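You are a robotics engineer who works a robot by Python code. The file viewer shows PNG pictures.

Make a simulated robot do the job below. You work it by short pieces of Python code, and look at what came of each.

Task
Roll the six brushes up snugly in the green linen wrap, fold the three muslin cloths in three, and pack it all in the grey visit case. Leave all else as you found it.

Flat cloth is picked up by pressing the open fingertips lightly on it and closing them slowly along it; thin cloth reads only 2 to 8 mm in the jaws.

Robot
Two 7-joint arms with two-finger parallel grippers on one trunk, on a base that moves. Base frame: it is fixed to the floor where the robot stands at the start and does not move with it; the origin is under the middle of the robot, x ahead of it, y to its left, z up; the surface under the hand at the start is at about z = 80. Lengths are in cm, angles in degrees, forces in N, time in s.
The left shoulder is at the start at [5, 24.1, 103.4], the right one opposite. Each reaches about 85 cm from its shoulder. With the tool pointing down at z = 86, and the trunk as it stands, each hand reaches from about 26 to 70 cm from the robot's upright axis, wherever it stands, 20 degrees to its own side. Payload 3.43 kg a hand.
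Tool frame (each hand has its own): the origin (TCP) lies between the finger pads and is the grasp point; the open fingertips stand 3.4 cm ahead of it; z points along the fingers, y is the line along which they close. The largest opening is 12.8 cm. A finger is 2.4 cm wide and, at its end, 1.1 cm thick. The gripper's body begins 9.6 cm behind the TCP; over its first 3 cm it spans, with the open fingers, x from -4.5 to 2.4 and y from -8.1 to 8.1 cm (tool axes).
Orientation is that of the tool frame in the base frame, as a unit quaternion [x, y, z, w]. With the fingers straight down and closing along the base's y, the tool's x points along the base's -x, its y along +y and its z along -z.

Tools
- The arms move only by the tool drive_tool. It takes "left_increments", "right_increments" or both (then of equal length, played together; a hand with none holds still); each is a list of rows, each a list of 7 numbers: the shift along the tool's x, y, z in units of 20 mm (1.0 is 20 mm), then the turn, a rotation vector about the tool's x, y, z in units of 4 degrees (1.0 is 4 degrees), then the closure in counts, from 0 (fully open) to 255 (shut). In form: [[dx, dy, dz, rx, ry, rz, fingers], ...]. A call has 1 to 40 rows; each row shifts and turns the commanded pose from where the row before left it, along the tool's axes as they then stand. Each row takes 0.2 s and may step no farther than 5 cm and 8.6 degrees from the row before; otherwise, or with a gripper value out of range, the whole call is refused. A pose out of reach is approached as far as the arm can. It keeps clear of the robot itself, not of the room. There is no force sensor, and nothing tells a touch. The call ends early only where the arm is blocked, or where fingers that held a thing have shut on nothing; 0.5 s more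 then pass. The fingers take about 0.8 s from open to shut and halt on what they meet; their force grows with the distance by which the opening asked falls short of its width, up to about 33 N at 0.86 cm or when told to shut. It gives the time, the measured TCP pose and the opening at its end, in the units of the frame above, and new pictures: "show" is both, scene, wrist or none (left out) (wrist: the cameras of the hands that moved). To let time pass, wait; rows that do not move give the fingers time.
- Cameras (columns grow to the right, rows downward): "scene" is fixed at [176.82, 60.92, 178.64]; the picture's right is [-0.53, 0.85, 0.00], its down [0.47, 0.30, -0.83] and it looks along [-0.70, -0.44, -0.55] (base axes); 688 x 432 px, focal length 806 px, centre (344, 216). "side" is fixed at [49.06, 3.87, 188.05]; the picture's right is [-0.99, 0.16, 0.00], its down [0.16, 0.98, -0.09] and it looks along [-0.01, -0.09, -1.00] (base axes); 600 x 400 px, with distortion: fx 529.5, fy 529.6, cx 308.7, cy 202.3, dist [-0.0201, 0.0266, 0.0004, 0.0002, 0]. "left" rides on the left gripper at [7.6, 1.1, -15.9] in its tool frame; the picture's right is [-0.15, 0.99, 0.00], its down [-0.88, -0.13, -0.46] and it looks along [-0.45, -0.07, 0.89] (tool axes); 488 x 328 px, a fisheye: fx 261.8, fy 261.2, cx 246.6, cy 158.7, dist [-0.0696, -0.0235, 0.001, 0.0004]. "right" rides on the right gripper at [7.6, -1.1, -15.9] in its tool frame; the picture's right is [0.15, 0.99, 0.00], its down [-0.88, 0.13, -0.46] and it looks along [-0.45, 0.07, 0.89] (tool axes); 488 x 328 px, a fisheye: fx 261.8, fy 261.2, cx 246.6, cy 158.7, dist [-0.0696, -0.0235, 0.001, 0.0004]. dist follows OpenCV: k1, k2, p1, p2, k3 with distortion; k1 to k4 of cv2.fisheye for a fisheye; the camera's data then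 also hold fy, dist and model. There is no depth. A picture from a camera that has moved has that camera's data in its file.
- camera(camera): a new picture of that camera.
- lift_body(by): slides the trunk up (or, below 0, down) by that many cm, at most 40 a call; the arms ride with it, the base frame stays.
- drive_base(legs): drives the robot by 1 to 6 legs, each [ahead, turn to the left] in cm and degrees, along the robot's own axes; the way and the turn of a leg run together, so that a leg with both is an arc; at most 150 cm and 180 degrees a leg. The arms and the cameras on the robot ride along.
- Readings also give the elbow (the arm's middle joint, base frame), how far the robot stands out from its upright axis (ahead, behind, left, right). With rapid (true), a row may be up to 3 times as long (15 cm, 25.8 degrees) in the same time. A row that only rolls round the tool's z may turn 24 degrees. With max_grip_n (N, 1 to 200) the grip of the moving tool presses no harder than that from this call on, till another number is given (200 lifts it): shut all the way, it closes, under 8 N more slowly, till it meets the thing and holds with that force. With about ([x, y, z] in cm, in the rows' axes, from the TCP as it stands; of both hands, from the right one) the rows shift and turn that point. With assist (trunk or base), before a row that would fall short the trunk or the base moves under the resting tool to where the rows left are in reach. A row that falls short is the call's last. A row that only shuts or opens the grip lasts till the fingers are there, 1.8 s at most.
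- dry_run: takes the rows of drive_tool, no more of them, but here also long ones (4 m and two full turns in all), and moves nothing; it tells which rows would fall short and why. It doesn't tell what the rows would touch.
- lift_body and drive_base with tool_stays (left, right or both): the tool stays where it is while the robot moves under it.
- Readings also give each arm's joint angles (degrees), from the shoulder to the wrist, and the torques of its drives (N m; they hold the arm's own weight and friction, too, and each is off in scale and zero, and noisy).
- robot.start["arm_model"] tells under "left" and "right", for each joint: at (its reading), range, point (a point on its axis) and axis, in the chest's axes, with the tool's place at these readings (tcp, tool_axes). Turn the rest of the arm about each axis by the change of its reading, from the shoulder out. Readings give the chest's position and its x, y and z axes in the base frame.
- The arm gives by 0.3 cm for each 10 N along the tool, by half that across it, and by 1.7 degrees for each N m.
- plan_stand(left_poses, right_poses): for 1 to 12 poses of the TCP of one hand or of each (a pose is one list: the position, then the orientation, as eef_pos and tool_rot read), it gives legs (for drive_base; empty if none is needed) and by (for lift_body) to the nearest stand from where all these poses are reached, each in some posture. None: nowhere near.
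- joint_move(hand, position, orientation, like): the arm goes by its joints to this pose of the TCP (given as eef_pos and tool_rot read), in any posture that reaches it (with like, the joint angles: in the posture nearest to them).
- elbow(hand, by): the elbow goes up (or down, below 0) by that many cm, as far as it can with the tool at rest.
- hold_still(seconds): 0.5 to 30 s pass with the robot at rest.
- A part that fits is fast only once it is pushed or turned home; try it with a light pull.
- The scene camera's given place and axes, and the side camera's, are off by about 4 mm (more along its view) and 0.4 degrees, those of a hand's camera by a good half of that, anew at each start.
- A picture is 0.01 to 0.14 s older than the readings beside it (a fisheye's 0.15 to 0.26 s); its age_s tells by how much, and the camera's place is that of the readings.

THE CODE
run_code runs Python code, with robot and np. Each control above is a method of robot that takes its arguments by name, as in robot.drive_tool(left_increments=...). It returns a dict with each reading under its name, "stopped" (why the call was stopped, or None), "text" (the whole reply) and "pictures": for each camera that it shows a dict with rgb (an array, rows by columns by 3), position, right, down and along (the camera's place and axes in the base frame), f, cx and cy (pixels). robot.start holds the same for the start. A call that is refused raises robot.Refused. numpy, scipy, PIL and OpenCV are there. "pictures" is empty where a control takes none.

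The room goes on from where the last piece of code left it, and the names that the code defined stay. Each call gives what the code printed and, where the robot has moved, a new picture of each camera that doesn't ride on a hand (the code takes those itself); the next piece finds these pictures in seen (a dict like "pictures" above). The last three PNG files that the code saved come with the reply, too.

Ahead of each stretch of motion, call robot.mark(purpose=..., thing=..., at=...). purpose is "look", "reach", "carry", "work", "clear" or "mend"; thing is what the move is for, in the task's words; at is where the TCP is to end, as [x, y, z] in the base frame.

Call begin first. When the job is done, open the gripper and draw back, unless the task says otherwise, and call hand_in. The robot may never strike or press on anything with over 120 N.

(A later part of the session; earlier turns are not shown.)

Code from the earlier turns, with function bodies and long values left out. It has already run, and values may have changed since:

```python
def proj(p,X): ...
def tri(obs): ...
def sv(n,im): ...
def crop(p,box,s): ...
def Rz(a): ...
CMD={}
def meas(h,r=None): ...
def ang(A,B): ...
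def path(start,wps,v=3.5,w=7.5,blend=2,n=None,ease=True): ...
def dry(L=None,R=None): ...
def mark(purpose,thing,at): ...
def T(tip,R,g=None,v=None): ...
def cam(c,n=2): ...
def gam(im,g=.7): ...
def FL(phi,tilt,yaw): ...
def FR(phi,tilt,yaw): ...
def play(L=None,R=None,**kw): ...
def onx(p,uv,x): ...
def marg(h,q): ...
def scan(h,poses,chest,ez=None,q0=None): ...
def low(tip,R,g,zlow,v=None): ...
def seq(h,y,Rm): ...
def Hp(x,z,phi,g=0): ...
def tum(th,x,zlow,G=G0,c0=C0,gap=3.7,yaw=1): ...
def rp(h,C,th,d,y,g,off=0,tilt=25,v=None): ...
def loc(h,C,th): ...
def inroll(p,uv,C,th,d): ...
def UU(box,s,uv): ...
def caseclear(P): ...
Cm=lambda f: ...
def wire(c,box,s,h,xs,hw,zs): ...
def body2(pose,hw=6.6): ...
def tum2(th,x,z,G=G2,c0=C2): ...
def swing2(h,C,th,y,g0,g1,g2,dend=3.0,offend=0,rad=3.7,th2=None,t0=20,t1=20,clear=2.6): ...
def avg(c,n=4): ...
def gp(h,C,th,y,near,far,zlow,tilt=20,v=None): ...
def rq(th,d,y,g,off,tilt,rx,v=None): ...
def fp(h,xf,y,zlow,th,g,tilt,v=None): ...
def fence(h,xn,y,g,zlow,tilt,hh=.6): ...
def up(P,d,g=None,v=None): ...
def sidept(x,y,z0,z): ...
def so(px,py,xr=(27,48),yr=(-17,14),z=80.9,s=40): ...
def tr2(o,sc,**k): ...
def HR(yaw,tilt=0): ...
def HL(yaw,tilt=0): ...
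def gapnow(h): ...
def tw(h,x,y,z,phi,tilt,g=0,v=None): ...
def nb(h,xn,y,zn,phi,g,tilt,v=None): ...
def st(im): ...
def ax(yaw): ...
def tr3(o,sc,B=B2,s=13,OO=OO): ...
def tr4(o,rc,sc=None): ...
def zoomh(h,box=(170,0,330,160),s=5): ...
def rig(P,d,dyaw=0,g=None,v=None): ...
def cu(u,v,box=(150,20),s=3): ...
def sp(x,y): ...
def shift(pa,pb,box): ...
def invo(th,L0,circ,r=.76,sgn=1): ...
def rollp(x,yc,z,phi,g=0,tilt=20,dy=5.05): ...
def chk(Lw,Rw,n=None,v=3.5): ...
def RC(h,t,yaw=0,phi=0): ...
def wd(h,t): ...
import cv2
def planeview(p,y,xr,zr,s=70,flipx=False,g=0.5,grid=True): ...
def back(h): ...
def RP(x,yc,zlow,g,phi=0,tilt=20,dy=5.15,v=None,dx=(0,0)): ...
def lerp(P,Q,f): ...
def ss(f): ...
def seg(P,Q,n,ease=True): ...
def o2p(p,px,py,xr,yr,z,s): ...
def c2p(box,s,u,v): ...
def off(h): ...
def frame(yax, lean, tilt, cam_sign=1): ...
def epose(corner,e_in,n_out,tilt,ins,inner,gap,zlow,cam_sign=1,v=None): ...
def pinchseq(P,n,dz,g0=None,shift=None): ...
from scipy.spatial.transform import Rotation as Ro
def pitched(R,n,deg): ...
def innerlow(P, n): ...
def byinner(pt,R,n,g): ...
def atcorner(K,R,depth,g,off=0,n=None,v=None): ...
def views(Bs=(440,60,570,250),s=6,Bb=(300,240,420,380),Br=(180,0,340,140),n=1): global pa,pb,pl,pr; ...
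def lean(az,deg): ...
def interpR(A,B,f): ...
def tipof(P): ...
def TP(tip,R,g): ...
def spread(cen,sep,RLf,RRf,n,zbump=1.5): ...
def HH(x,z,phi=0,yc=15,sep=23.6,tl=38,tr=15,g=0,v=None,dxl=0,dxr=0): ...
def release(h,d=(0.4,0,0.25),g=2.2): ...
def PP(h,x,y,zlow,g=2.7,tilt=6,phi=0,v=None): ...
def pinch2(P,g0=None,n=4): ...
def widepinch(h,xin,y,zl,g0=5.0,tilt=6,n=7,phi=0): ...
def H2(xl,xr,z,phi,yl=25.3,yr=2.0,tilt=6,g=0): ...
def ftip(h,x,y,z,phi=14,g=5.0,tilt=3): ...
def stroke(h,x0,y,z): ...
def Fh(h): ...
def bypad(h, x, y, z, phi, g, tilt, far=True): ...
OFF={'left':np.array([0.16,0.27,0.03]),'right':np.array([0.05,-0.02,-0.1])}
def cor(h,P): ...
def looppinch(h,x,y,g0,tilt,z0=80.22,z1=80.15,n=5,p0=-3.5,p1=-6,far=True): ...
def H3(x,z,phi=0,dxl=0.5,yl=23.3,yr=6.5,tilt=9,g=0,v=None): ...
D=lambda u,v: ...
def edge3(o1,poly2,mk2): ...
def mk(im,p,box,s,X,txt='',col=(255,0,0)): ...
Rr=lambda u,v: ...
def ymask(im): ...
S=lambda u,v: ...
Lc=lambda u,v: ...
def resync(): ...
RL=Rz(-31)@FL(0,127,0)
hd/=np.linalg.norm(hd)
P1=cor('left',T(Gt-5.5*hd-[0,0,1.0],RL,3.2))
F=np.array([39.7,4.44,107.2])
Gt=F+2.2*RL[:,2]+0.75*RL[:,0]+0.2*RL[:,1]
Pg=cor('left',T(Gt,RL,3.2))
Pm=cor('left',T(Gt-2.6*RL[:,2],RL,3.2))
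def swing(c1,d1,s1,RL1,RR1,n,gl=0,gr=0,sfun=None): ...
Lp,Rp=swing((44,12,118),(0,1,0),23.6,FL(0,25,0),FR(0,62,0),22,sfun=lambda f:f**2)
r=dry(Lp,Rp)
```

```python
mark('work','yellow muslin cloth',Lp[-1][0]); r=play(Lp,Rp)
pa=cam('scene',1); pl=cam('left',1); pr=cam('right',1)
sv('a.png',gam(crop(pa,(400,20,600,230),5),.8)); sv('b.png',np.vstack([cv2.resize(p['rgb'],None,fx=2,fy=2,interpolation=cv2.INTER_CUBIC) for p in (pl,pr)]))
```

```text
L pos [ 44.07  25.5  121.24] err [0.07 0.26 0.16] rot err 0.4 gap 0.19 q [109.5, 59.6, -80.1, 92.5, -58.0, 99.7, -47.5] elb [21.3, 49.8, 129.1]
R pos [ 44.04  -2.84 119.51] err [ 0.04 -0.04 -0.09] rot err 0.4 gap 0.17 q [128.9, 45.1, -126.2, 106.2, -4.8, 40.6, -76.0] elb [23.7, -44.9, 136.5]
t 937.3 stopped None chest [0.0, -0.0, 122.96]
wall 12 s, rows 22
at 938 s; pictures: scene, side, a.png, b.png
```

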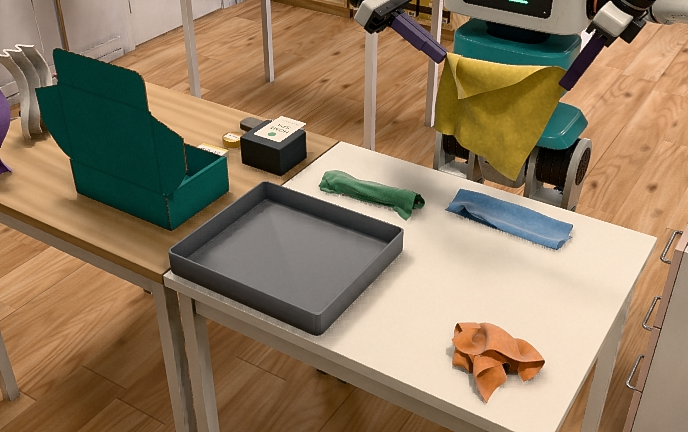

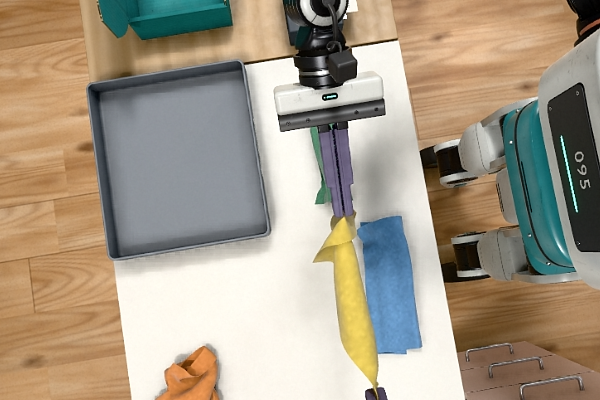

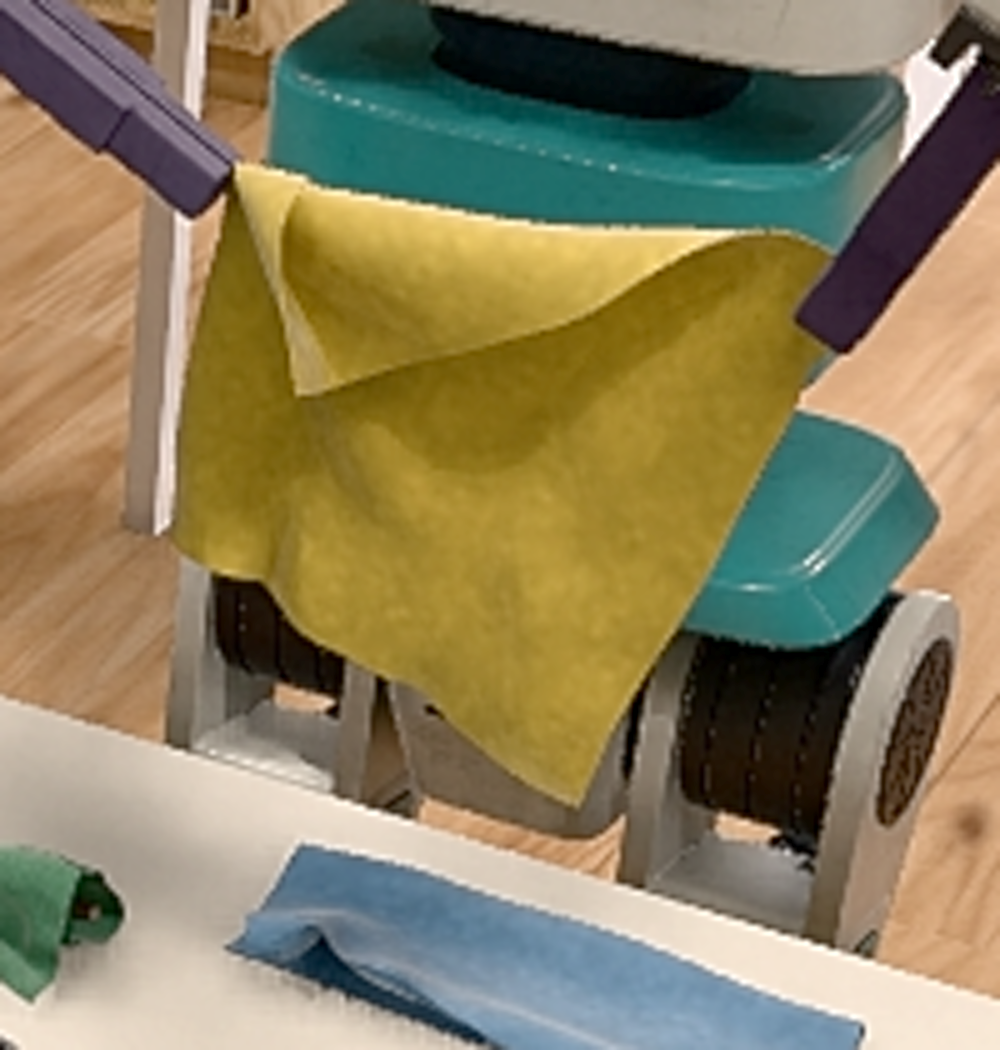

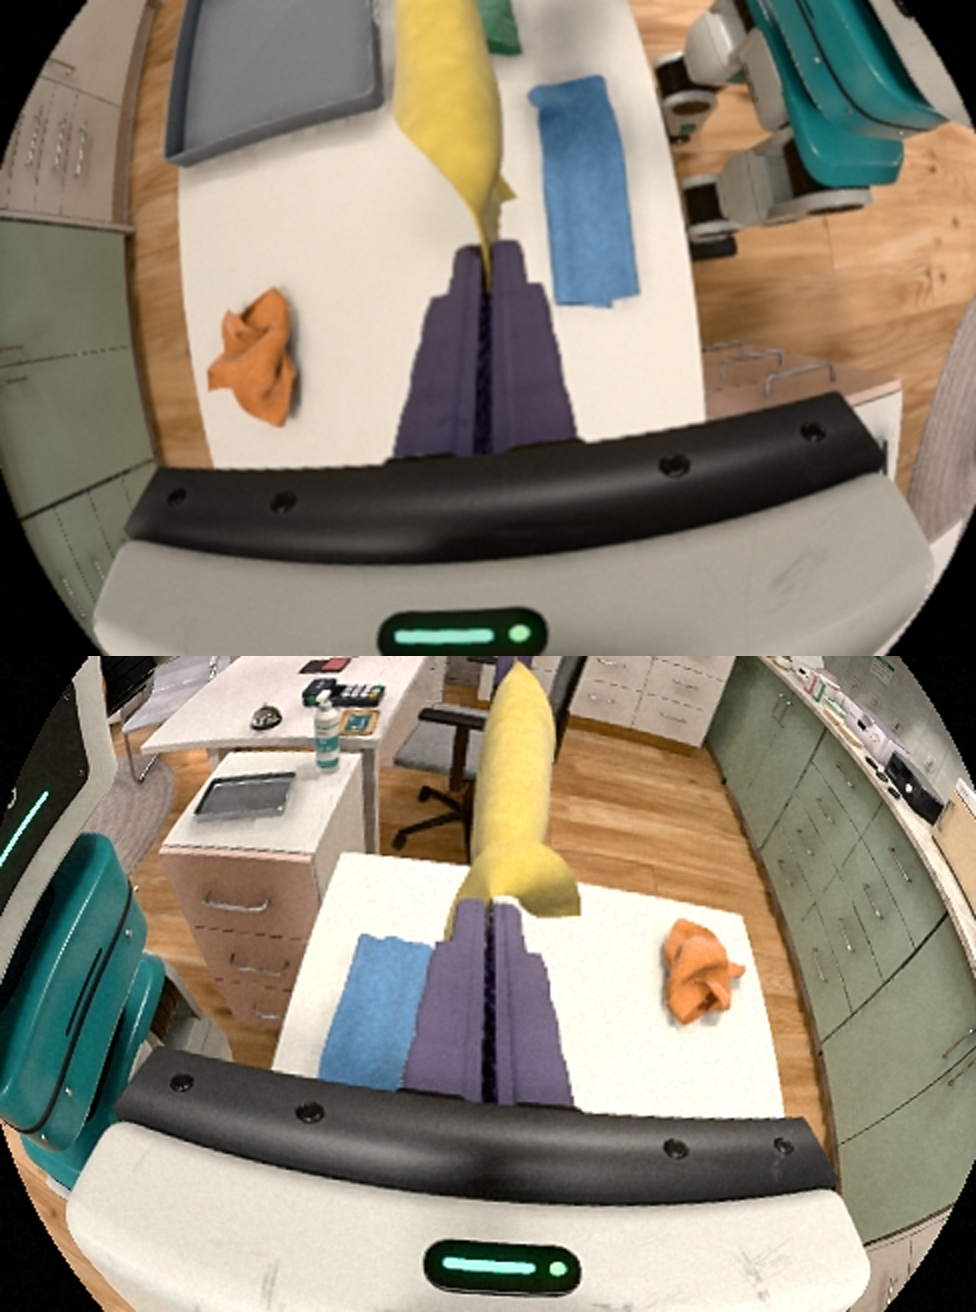

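```python
robot.hold_still(seconds=1)
pa=cam('scene',2); pl=cam('left',1); pr=cam('right',2); pb=cam('side',2)
BS=(425,35,505,125); sv('a.png',gam(crop(pa,BS,12),.8)); BR=(210,70,310,150); sv('b.png',gam(crop(pr,BR,11),.9)); BB=(300,200,375,290); sv('c.png',crop(pb,BB,11))
print(tipof(CMD['left']),tipof(CMD['right']))
```

```text
[ 44.   23.8 118. ] [ 44.    0.2 118. ]
at 940 s; pictures: scene, side, a.png, b.png, c.png
```

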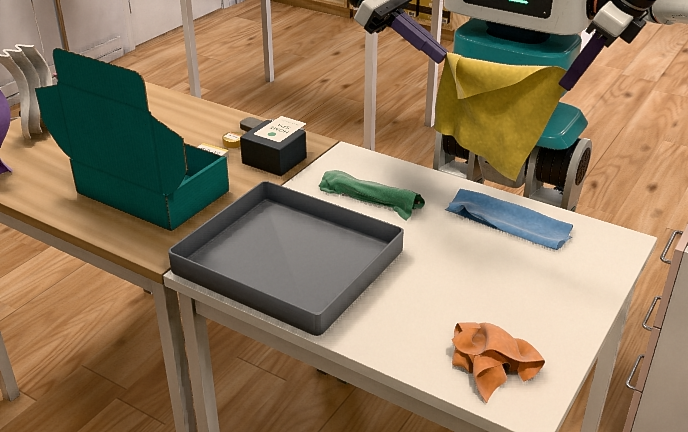

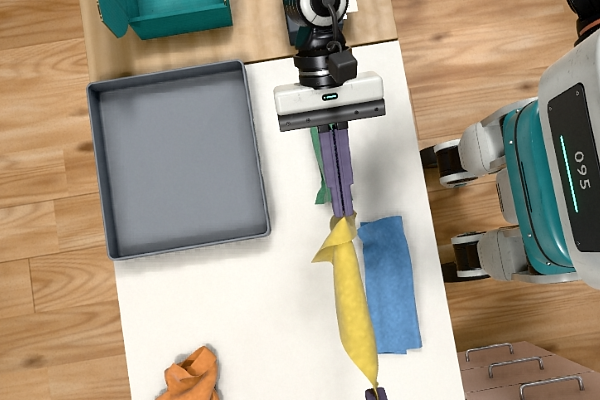

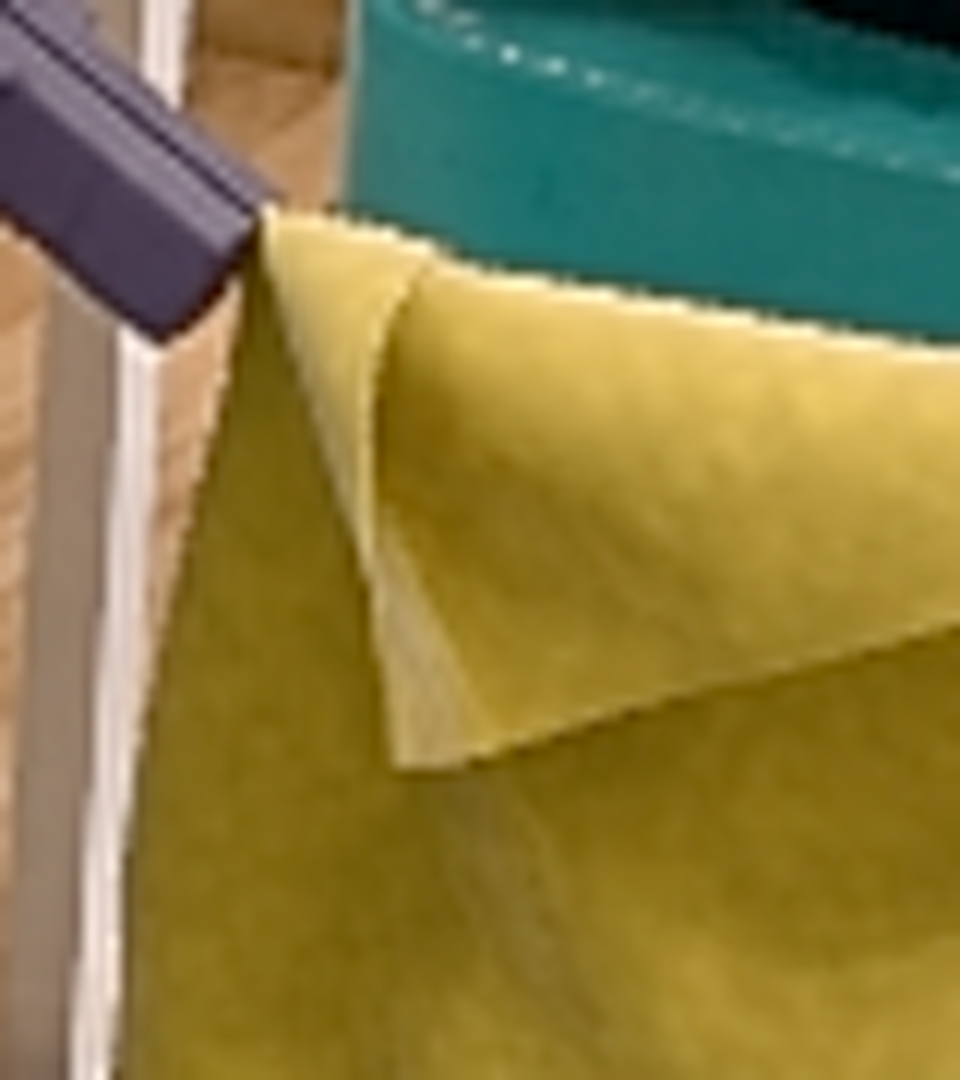

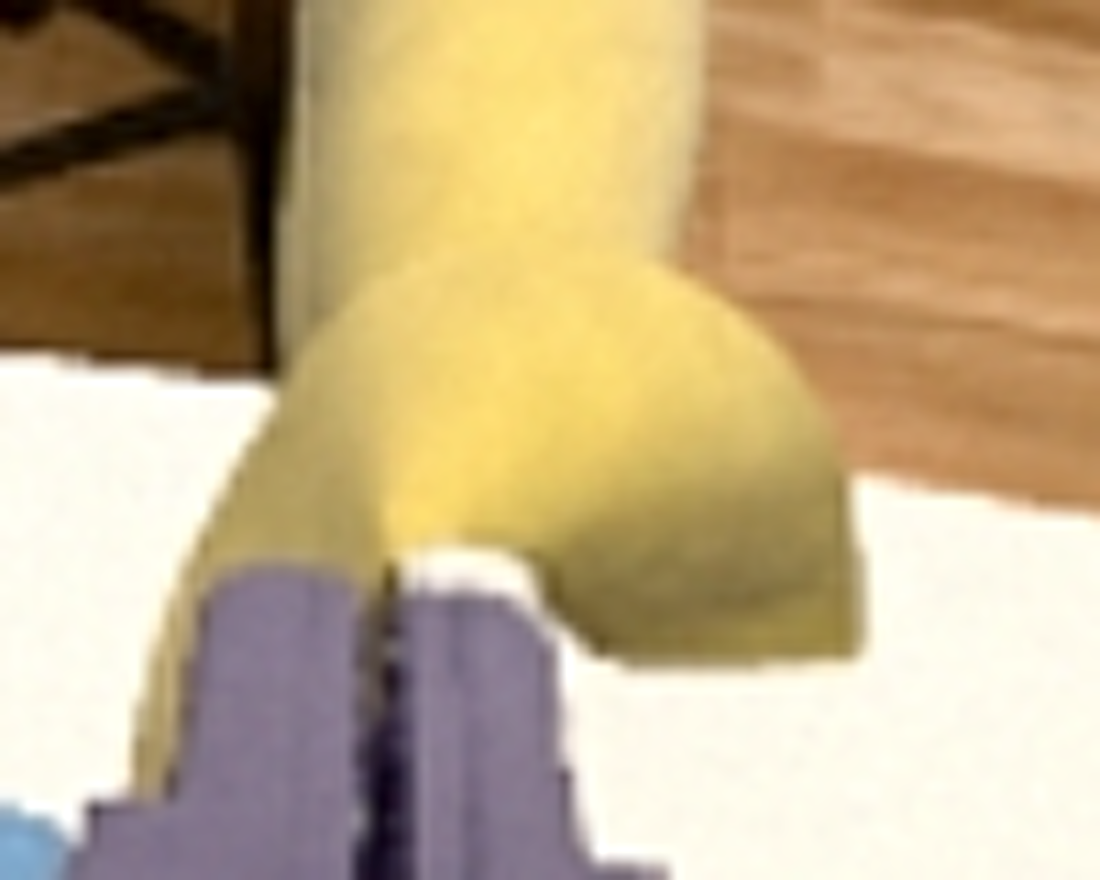

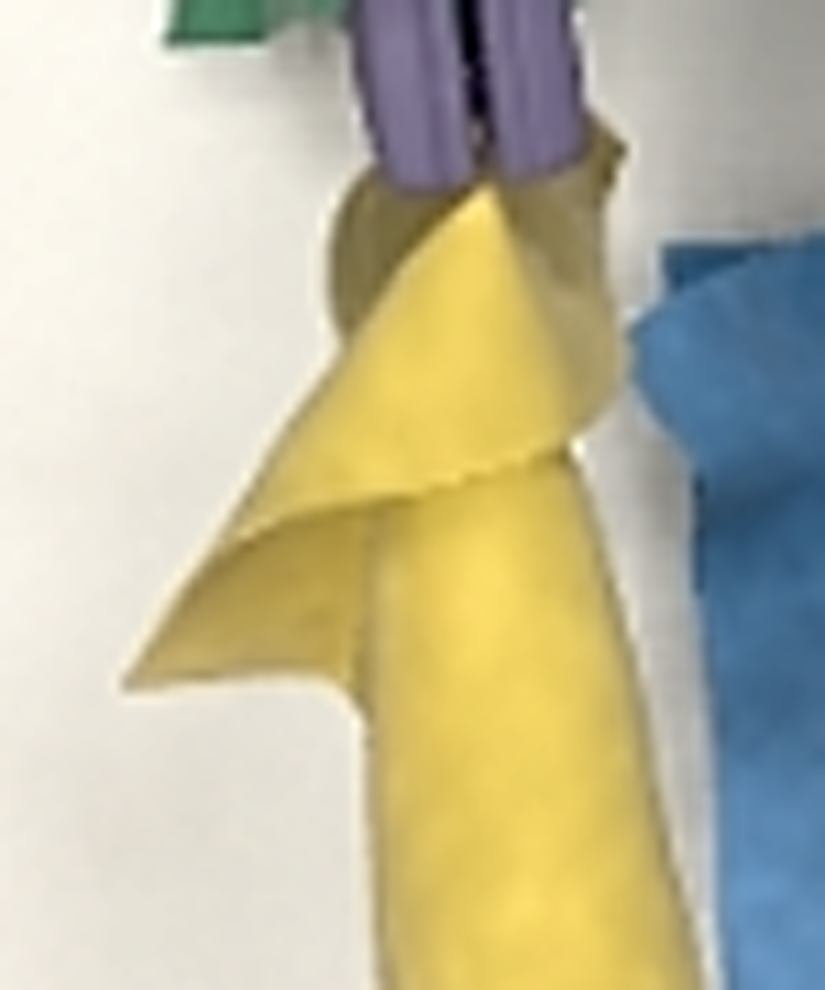

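```python
S=lambda u,v:(pa,c2p(BS,12,u,v)); Rr=lambda u,v:(pr,c2p(BR,11,u,v)); D=lambda u,v:(pb,c2p(BB,11,u,v))
A,e=tri([S(396,770),Rr(862,658),D(122,688)]); print(A,e)
Rt=np.array(meas('right')[0])+3.4*meas('right')[1][:,2]+1.2*meas('right')[1][:,0]; Lt=np.array(meas('left')[0])+3.4*meas('left')[1][:,2]+1.2*meas('left')[1][:,0]
print(Rt,Lt,np.linalg.norm(A-Rt),np.linalg.norm(A-Lt),np.linalg.norm(Lt-Rt))
for nm,uv in dict(C=(435,128),G=(516,181)).items(): print(nm,onx(pa,uv,44))
```

```text
[ 49.32   6.06 113.06] [0.02, 0.03, 0.03]
[ 44.04   0.72 118.95] [ 44.07  22.98 118.66] 9.545401610677628 18.57338741432686 22.259164208623663
C [ 44.    -0.56 102.75]
G [44.   17.74 96.12]
at 940 s; pictures: none, as the robot has not moved
```

```python
L0,R0=CMD['left'],CMD['right']
Rp1=path(R0,[T((44,-1.1,118),FR(0,85,0),0)],w=5,blend=2); Lp1=[L0]*len(Rp1)
mark('work','yellow muslin cloth',Rp1[-1][0]); r=play(None,Rp1)
print(r['right_joint torques'])
pa=cam('scene',1); pb=cam('side',1); sv('a.png',gam(crop(pa,(400,20,600,230),5),.8)); sv('c.png',crop(pb,(290,190,390,330),7))
```

```text
L pos [ 44.08  25.49 121.24] err [0.08 0.25 0.16] rot err 0.5 gap 0.19 q [109.5, 59.6, -80.1, 92.4, -57.9, 99.6, -47.5] elb [21.3, 49.8, 129.1]
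R pos [ 44.14  -4.53 118.23] err [ 0.14 -0.04 -0.07] rot err 0.2 gap 0.15 q [102.9, 56.4, -111.3, 107.2, 10.3, 41.1, -103.0] elb [23.4, -48.9, 126.4]
t 941.5 stopped None chest [0.01, -0.0, 122.95]
wall 4 s, rows 7
[12.58, 0.06, 6.81, -1.45, 0.64, 0.38, 0.01]
at 942 s; pictures: scene, side, a.png, c.png
```

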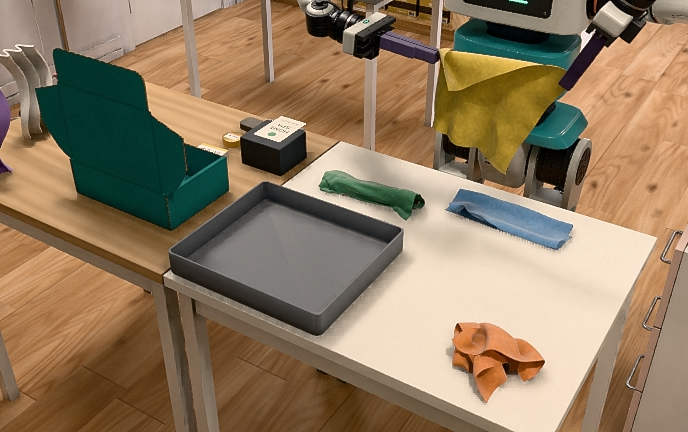

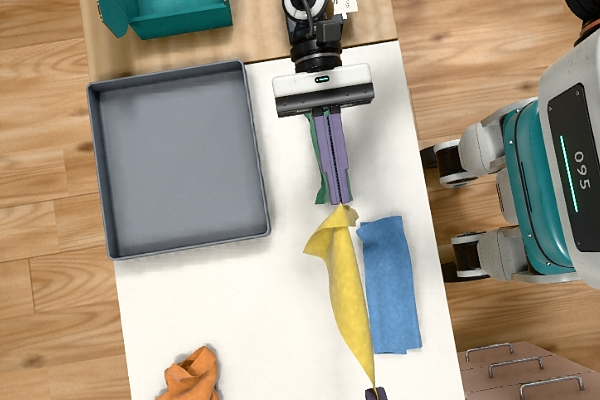

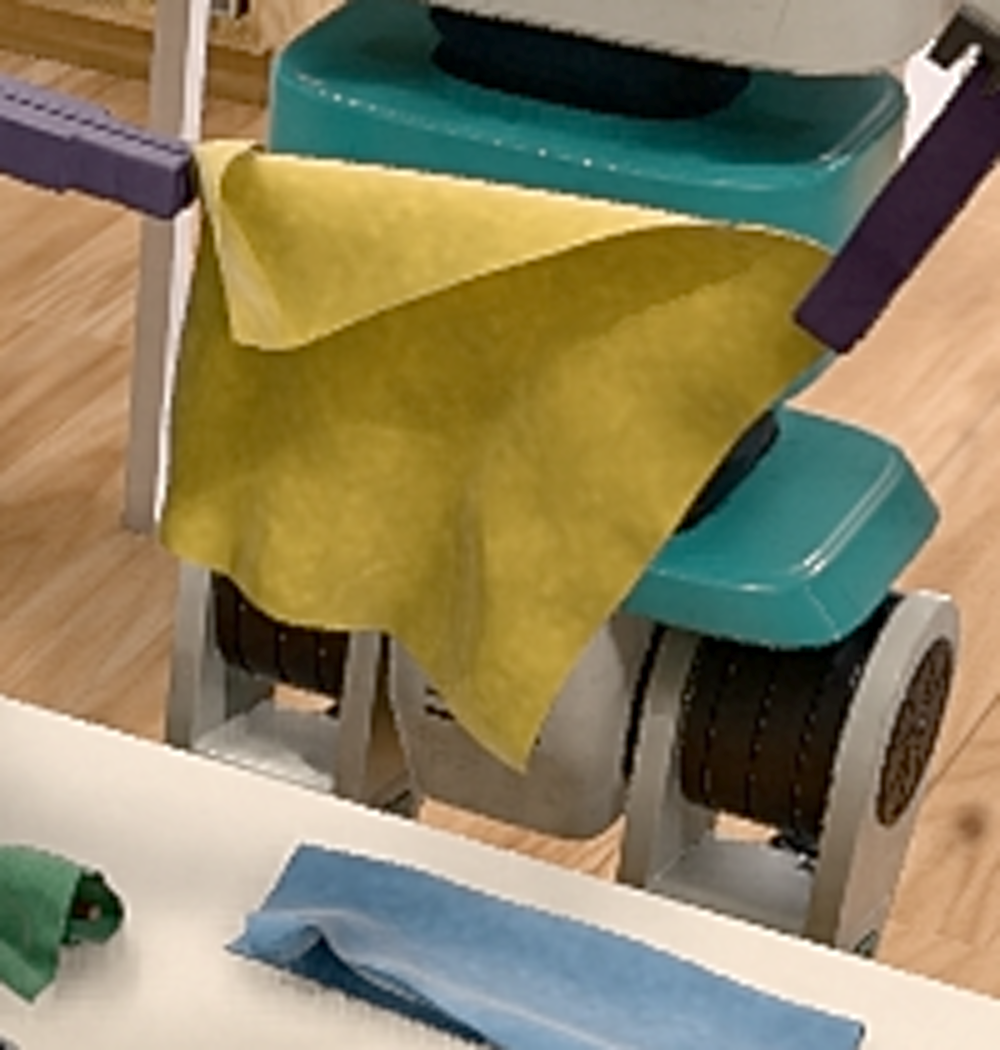

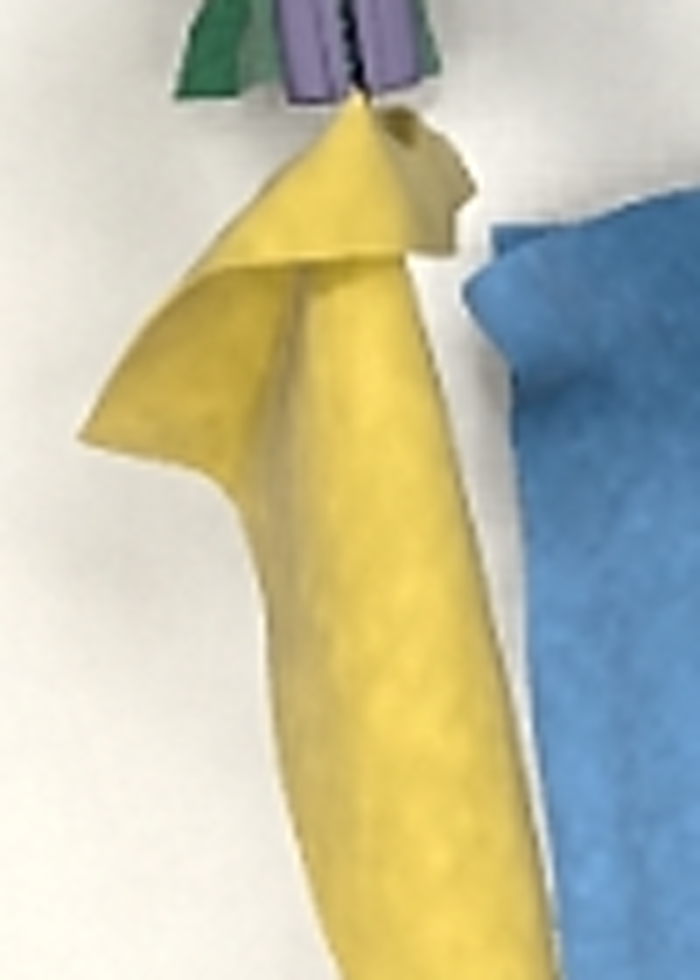

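```python
L0,R0=CMD['left'],CMD['right']
Rp0=[T((44,-1.45,118),R0[1],0),T((44,-1.8,118),R0[1],0),T((44,-1.8,118),R0[1],0)]; Lp0=[L0]*3
CMD['right']=Rp0[-1]
a=np.array((42,17,128.)); b=a+22.3*np.array([0.05,-0.45,-0.89])/np.linalg.norm([0.05,-0.45,-0.89])
Lp1,Rp1=swing((a+b)/2,a-b,22.3,FL(0,-15,0),FR(0,98,0),14,sfun=lambda f:f**0.6)
CMD['right']=R0
Re=Rp1[-1]; RRf=FR(0,90,0)
Rp2=[(Re[0],Re[1],1.6),(Re[0]+[0,-0.5,0],Re[1],3.0)]+path((Re[0]+[0,-0.5,0],Re[1],3.0),[T((43,-2,105),RRf,3.2)],v=2.5)
Lp=Lp0+Lp1+[Lp1[-1]]*len(Rp2); Rp=Rp0+Rp1+Rp2
print(b); r=dry(Lp,Rp)
if 'every row' in r['text']:
    mark('work','yellow muslin cloth',Lp[-1][0]); r=play(Lp0+Lp1,Rp0+Rp1)
    pb0=cam('scene',1)
    mark('clear','yellow muslin cloth',Rp[-1][0]); r=play(None,Rp2)
    robot.hold_still(seconds=3)
    pa=cam('scene',1); pl=cam('left',1); pr=cam('right',1)
    sv('a.png',np.hstack([gam(crop(p,(440,0,590,200),5),.8) for p in (pb0,pa)])); sv('b.png',np.vstack([cv2.resize(p['rgb'],None,fx=2,fy=2,interpolation=cv2.INTER_CUBIC) for p in (pl,pr)]))
```

```text
[ 43.12   6.95 108.12]
25 rows; every row is in reach
L pos [ 41.99  16.37 131.39] err [-0.01  0.25  0.11] rot err 0.4 gap 0.19 q [144.0, 19.2, -111.9, 77.1, -51.4, 113.0, -40.6] elb [23.2, 32.6, 146.7]
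R pos [ 43.17   3.58 107.58] err [ 0.05 -0.   -0.07] rot err 0.1 gap 0.17 q [71.6, 42.0, -100.3, 98.7, 23.7, 39.9, -134.7] elb [28.0, -43.4, 115.0]
t 947.3 stopped None chest [0.0, -0.0, 123.0]
wall 9 s, rows 17
L pos [ 42.02  16.4  131.37] err [0.02 0.28 0.09] rot err 0.4 gap 0.19 q [143.9, 19.4, -111.9, 77.3, -51.4, 112.9, -40.5] elb [23.2, 32.6, 146.8]
R pos [ 43.14  -5.51 104.88] err [ 0.14 -0.11 -0.12] rot err 0.3 gap 3.07 q [78.0, 54.0, -108.2, 99.1, 14.6, 47.4, -127.0] elb [24.2, -48.1, 118.4]
t 949.9 stopped None chest [0.01, -0.01, 123.1]
wall 5 s, rows 8
at 953 s; pictures: scene, side, a.png, b.png
```

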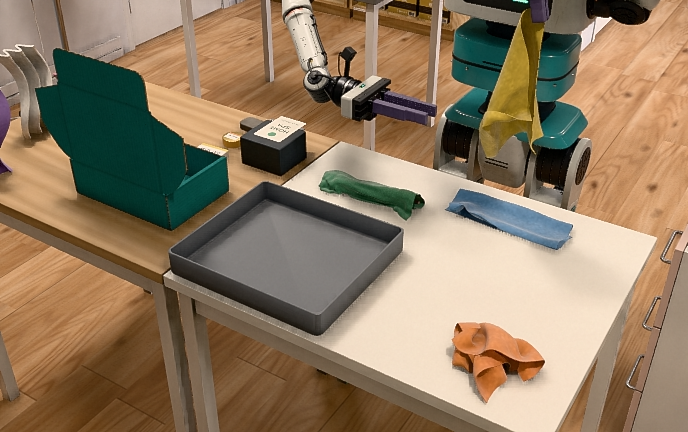

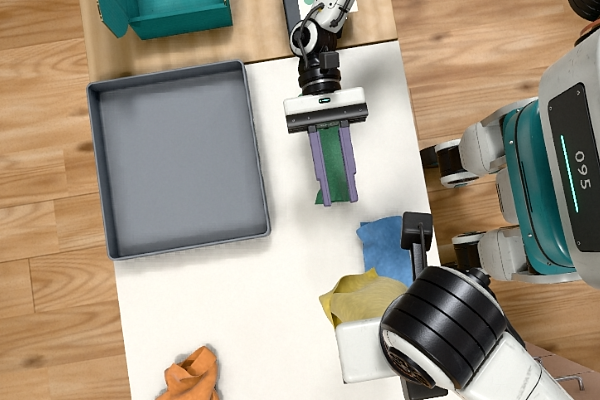

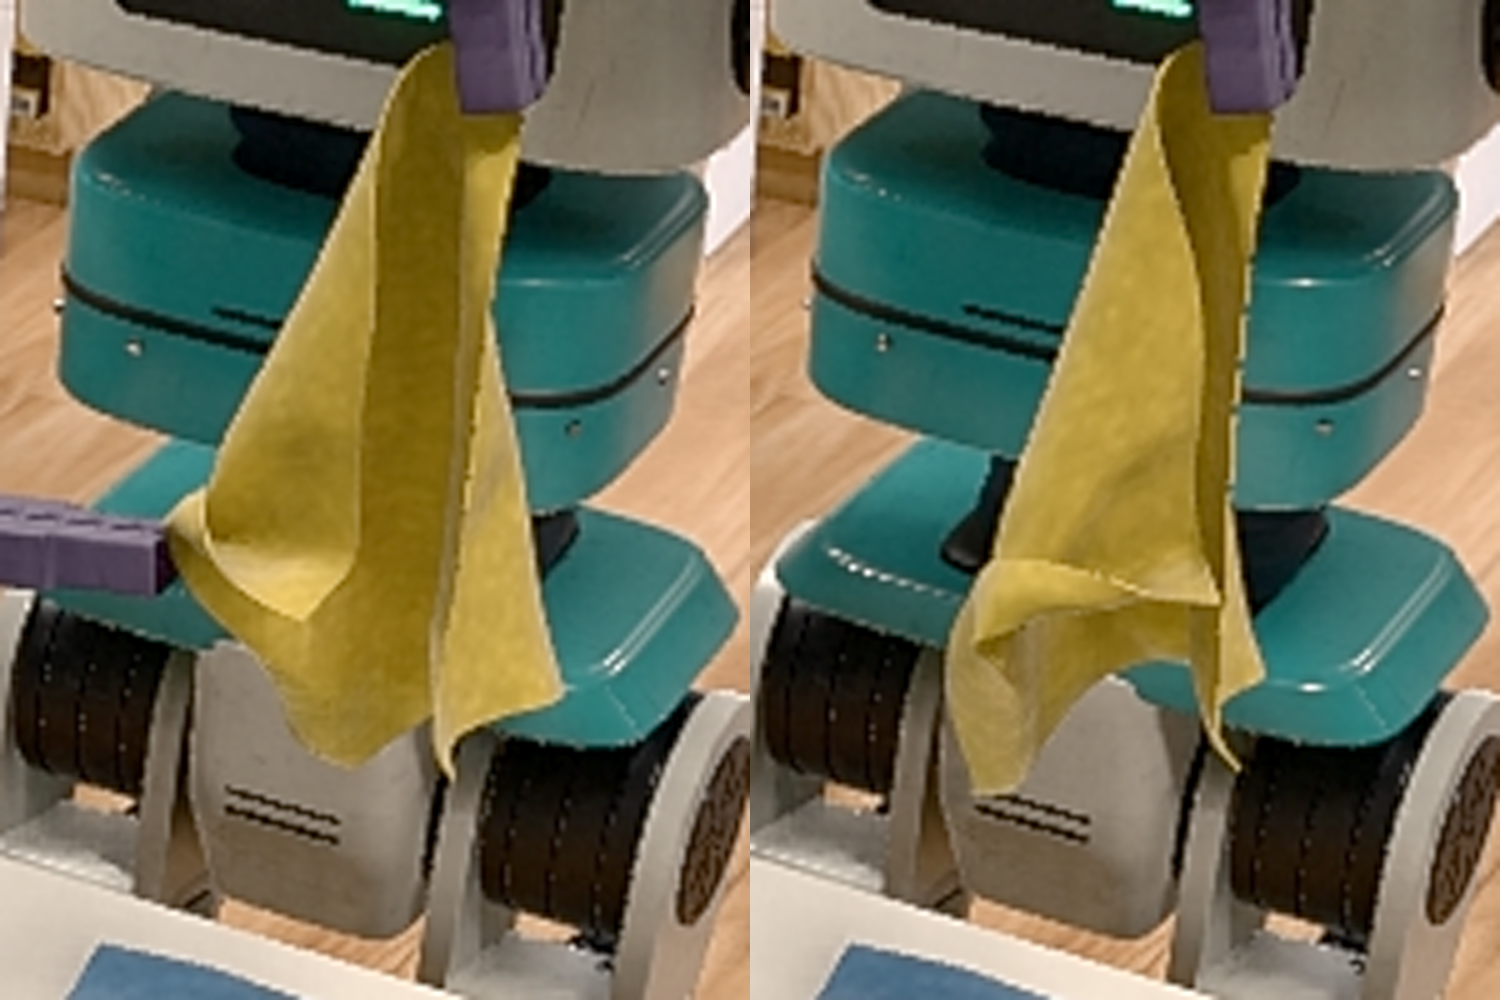

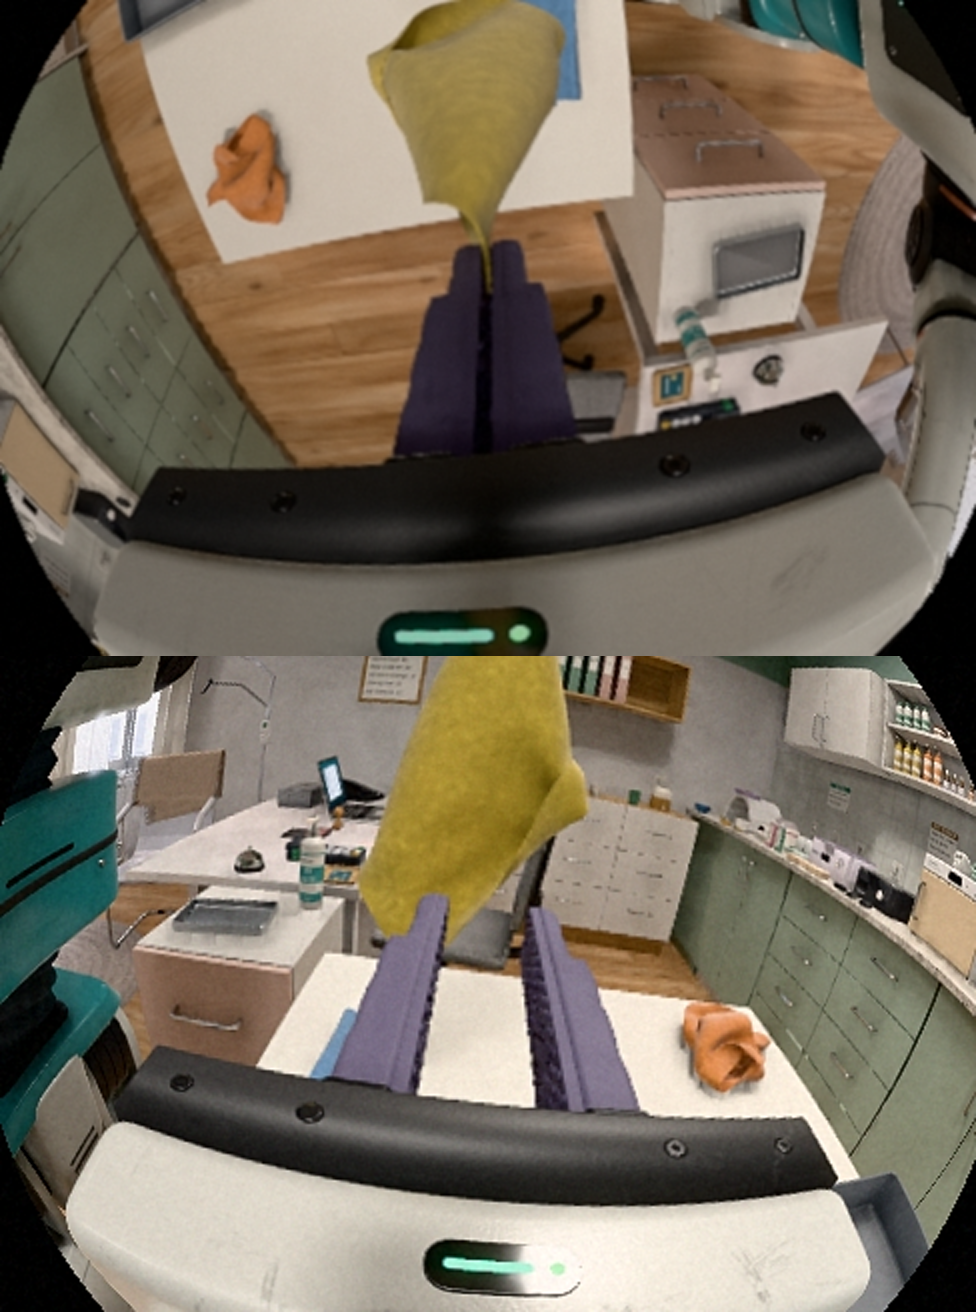

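```python
pa=cam('scene',3); pl=cam('left',2); pr=cam('right',3); pb=cam('side',3)
BS=(470,80,555,170); sv('a.png',gam(crop(pa,BS,12),.8)); BR=(170,20,310,160); sv('b.png',gam(crop(pr,BR,8),.9)); BB=(305,250,420,345); sv('c.png',crop(pb,BB,10))
```

```text
at 953 s; pictures: a.png, b.png, c.png
```

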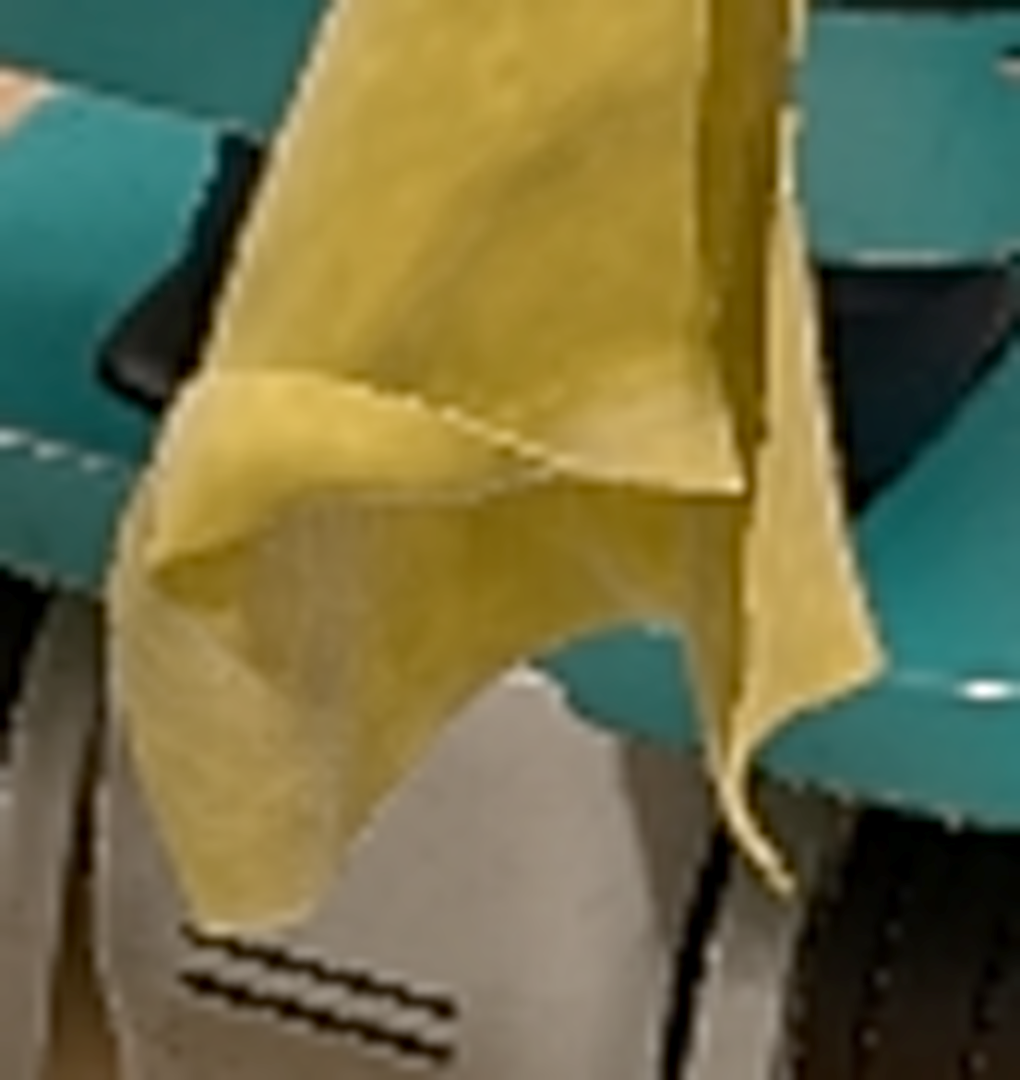

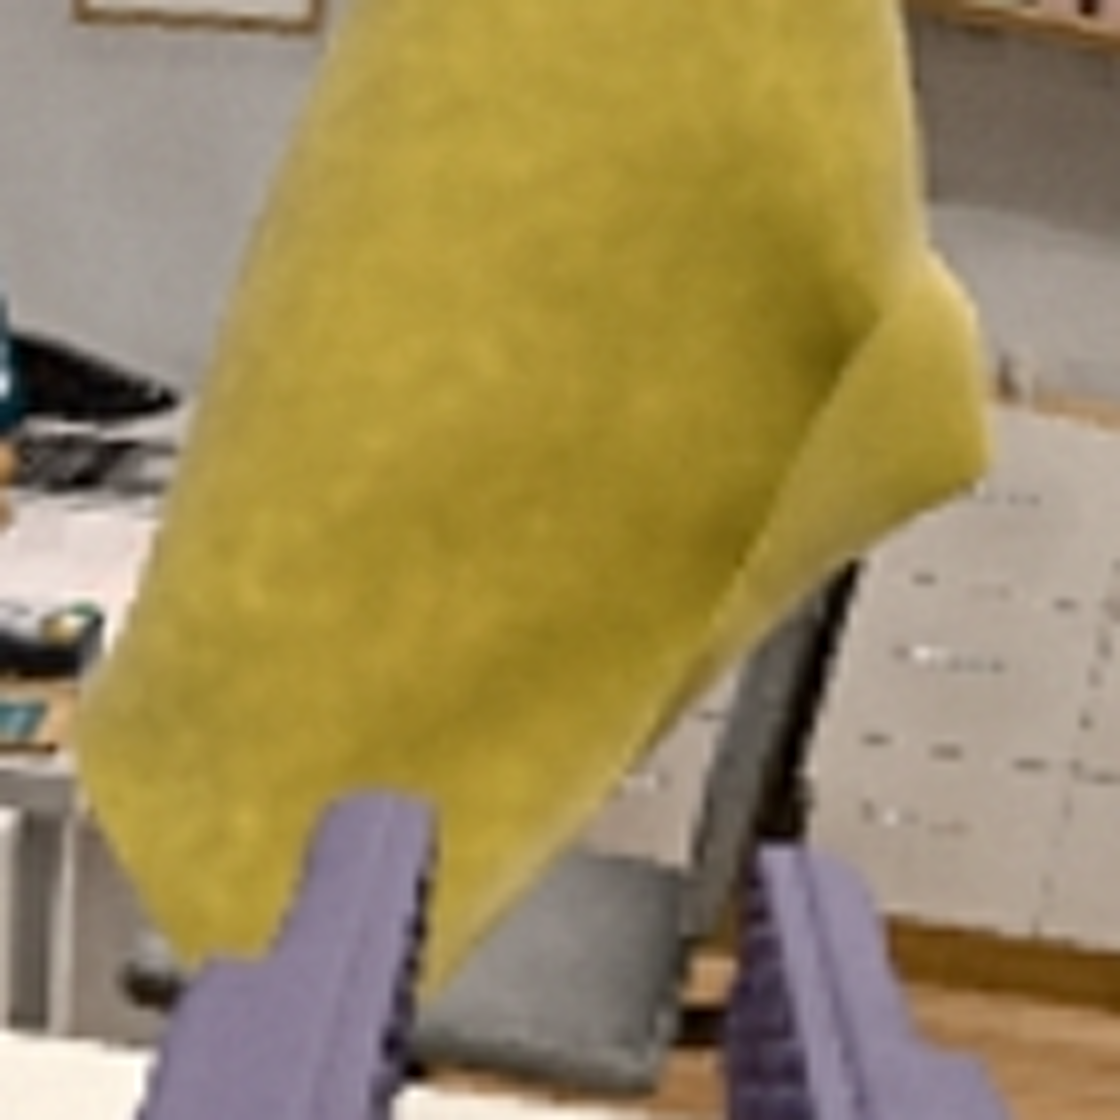

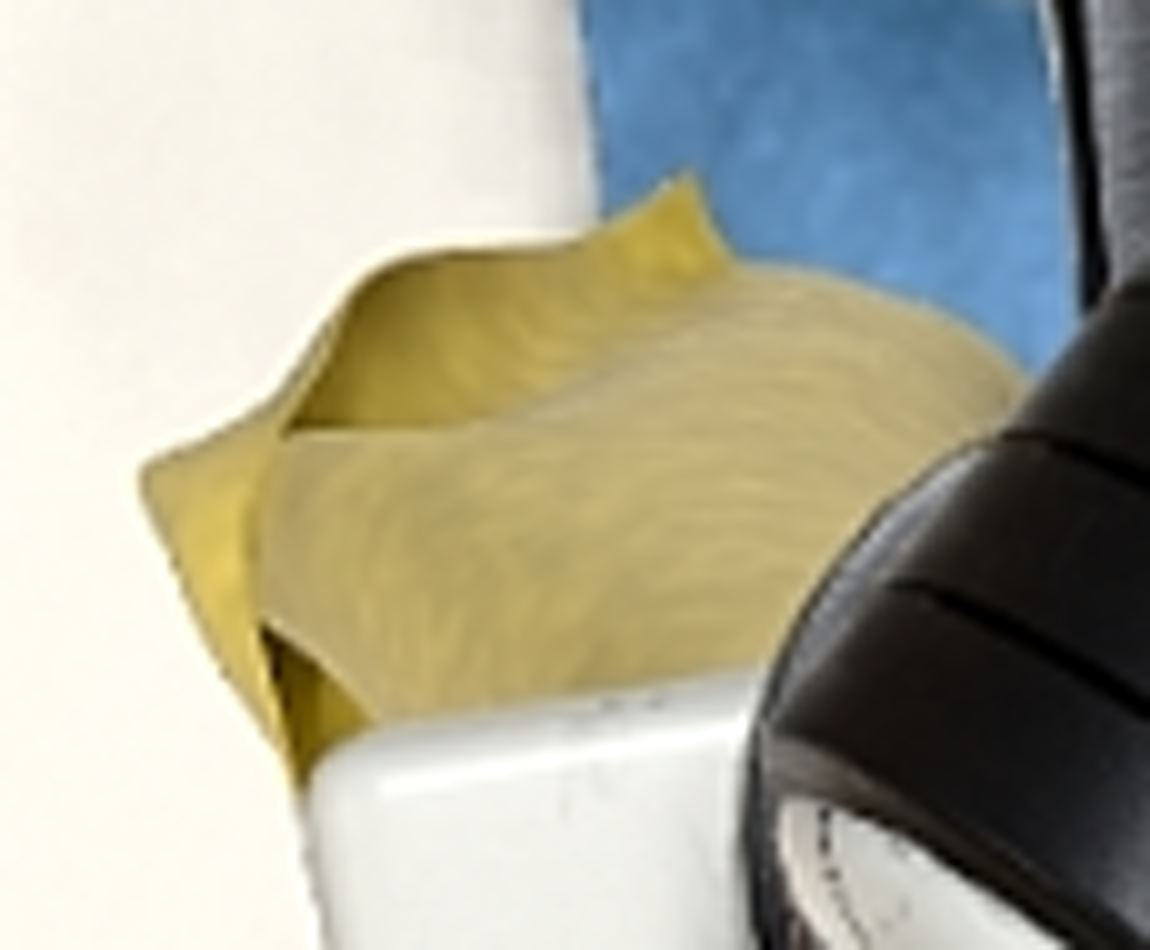

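```python
BL=(170,0,300,135); sv('a.png',gam(crop(pl,BL,8),.8))
S=lambda u,v:(pa,c2p(BS,12,u,v))
A,e=tri([S(743,492),(pl,(211,101))]); print(A,e)
tipL=tipof(CMD['left']); print(tipL)
for yaw,tip in [(-150,(40,18,126)),(-165,(40,18,126)),(-175,(40,18,126))]:
    Lp=path(CMD['left'],[T(tipL+(np.array(tip)-tipL)/2,Rz(yaw/2)@FL(0,-15,0),0),T(tip,Rz(yaw)@FL(0,-15,0),0)],w=7,blend=5)
    print(yaw,np.array(tip)+Rz(yaw)@(A-tipL),end=' '); r=dry(Lp)
```

```text
[ 47.71  21.28 112.32] [1.1, 1.1]
[ 42.  17. 128.]
-150 [ 37.2   11.44 110.32] 27 rows; every row is in reach
-165 [ 35.6   12.39 110.32] 29 rows; left hand would fall short: row 25, 26, 27 (row 25: joint 6, 7 at its end (1 is at the shoulder); short by 0.2 cm and 5.0 degrees; another posture of the arm reaches the last pose; with assist the robot looks for a place from which the rows are in reach)
-175 [ 34.69  13.24 110.32] 30 rows; left hand would fall short: row 25, 26, 27, 28 (row 25: joint 6, 7 at its end (1 is at the shoulder); short by 0.2 cm and 7.0 degrees; another posture of the arm reaches the last pose; with assist the robot looks for a place from which the rows are in reach)
at 953 s; pictures: scene, side, a.png
```

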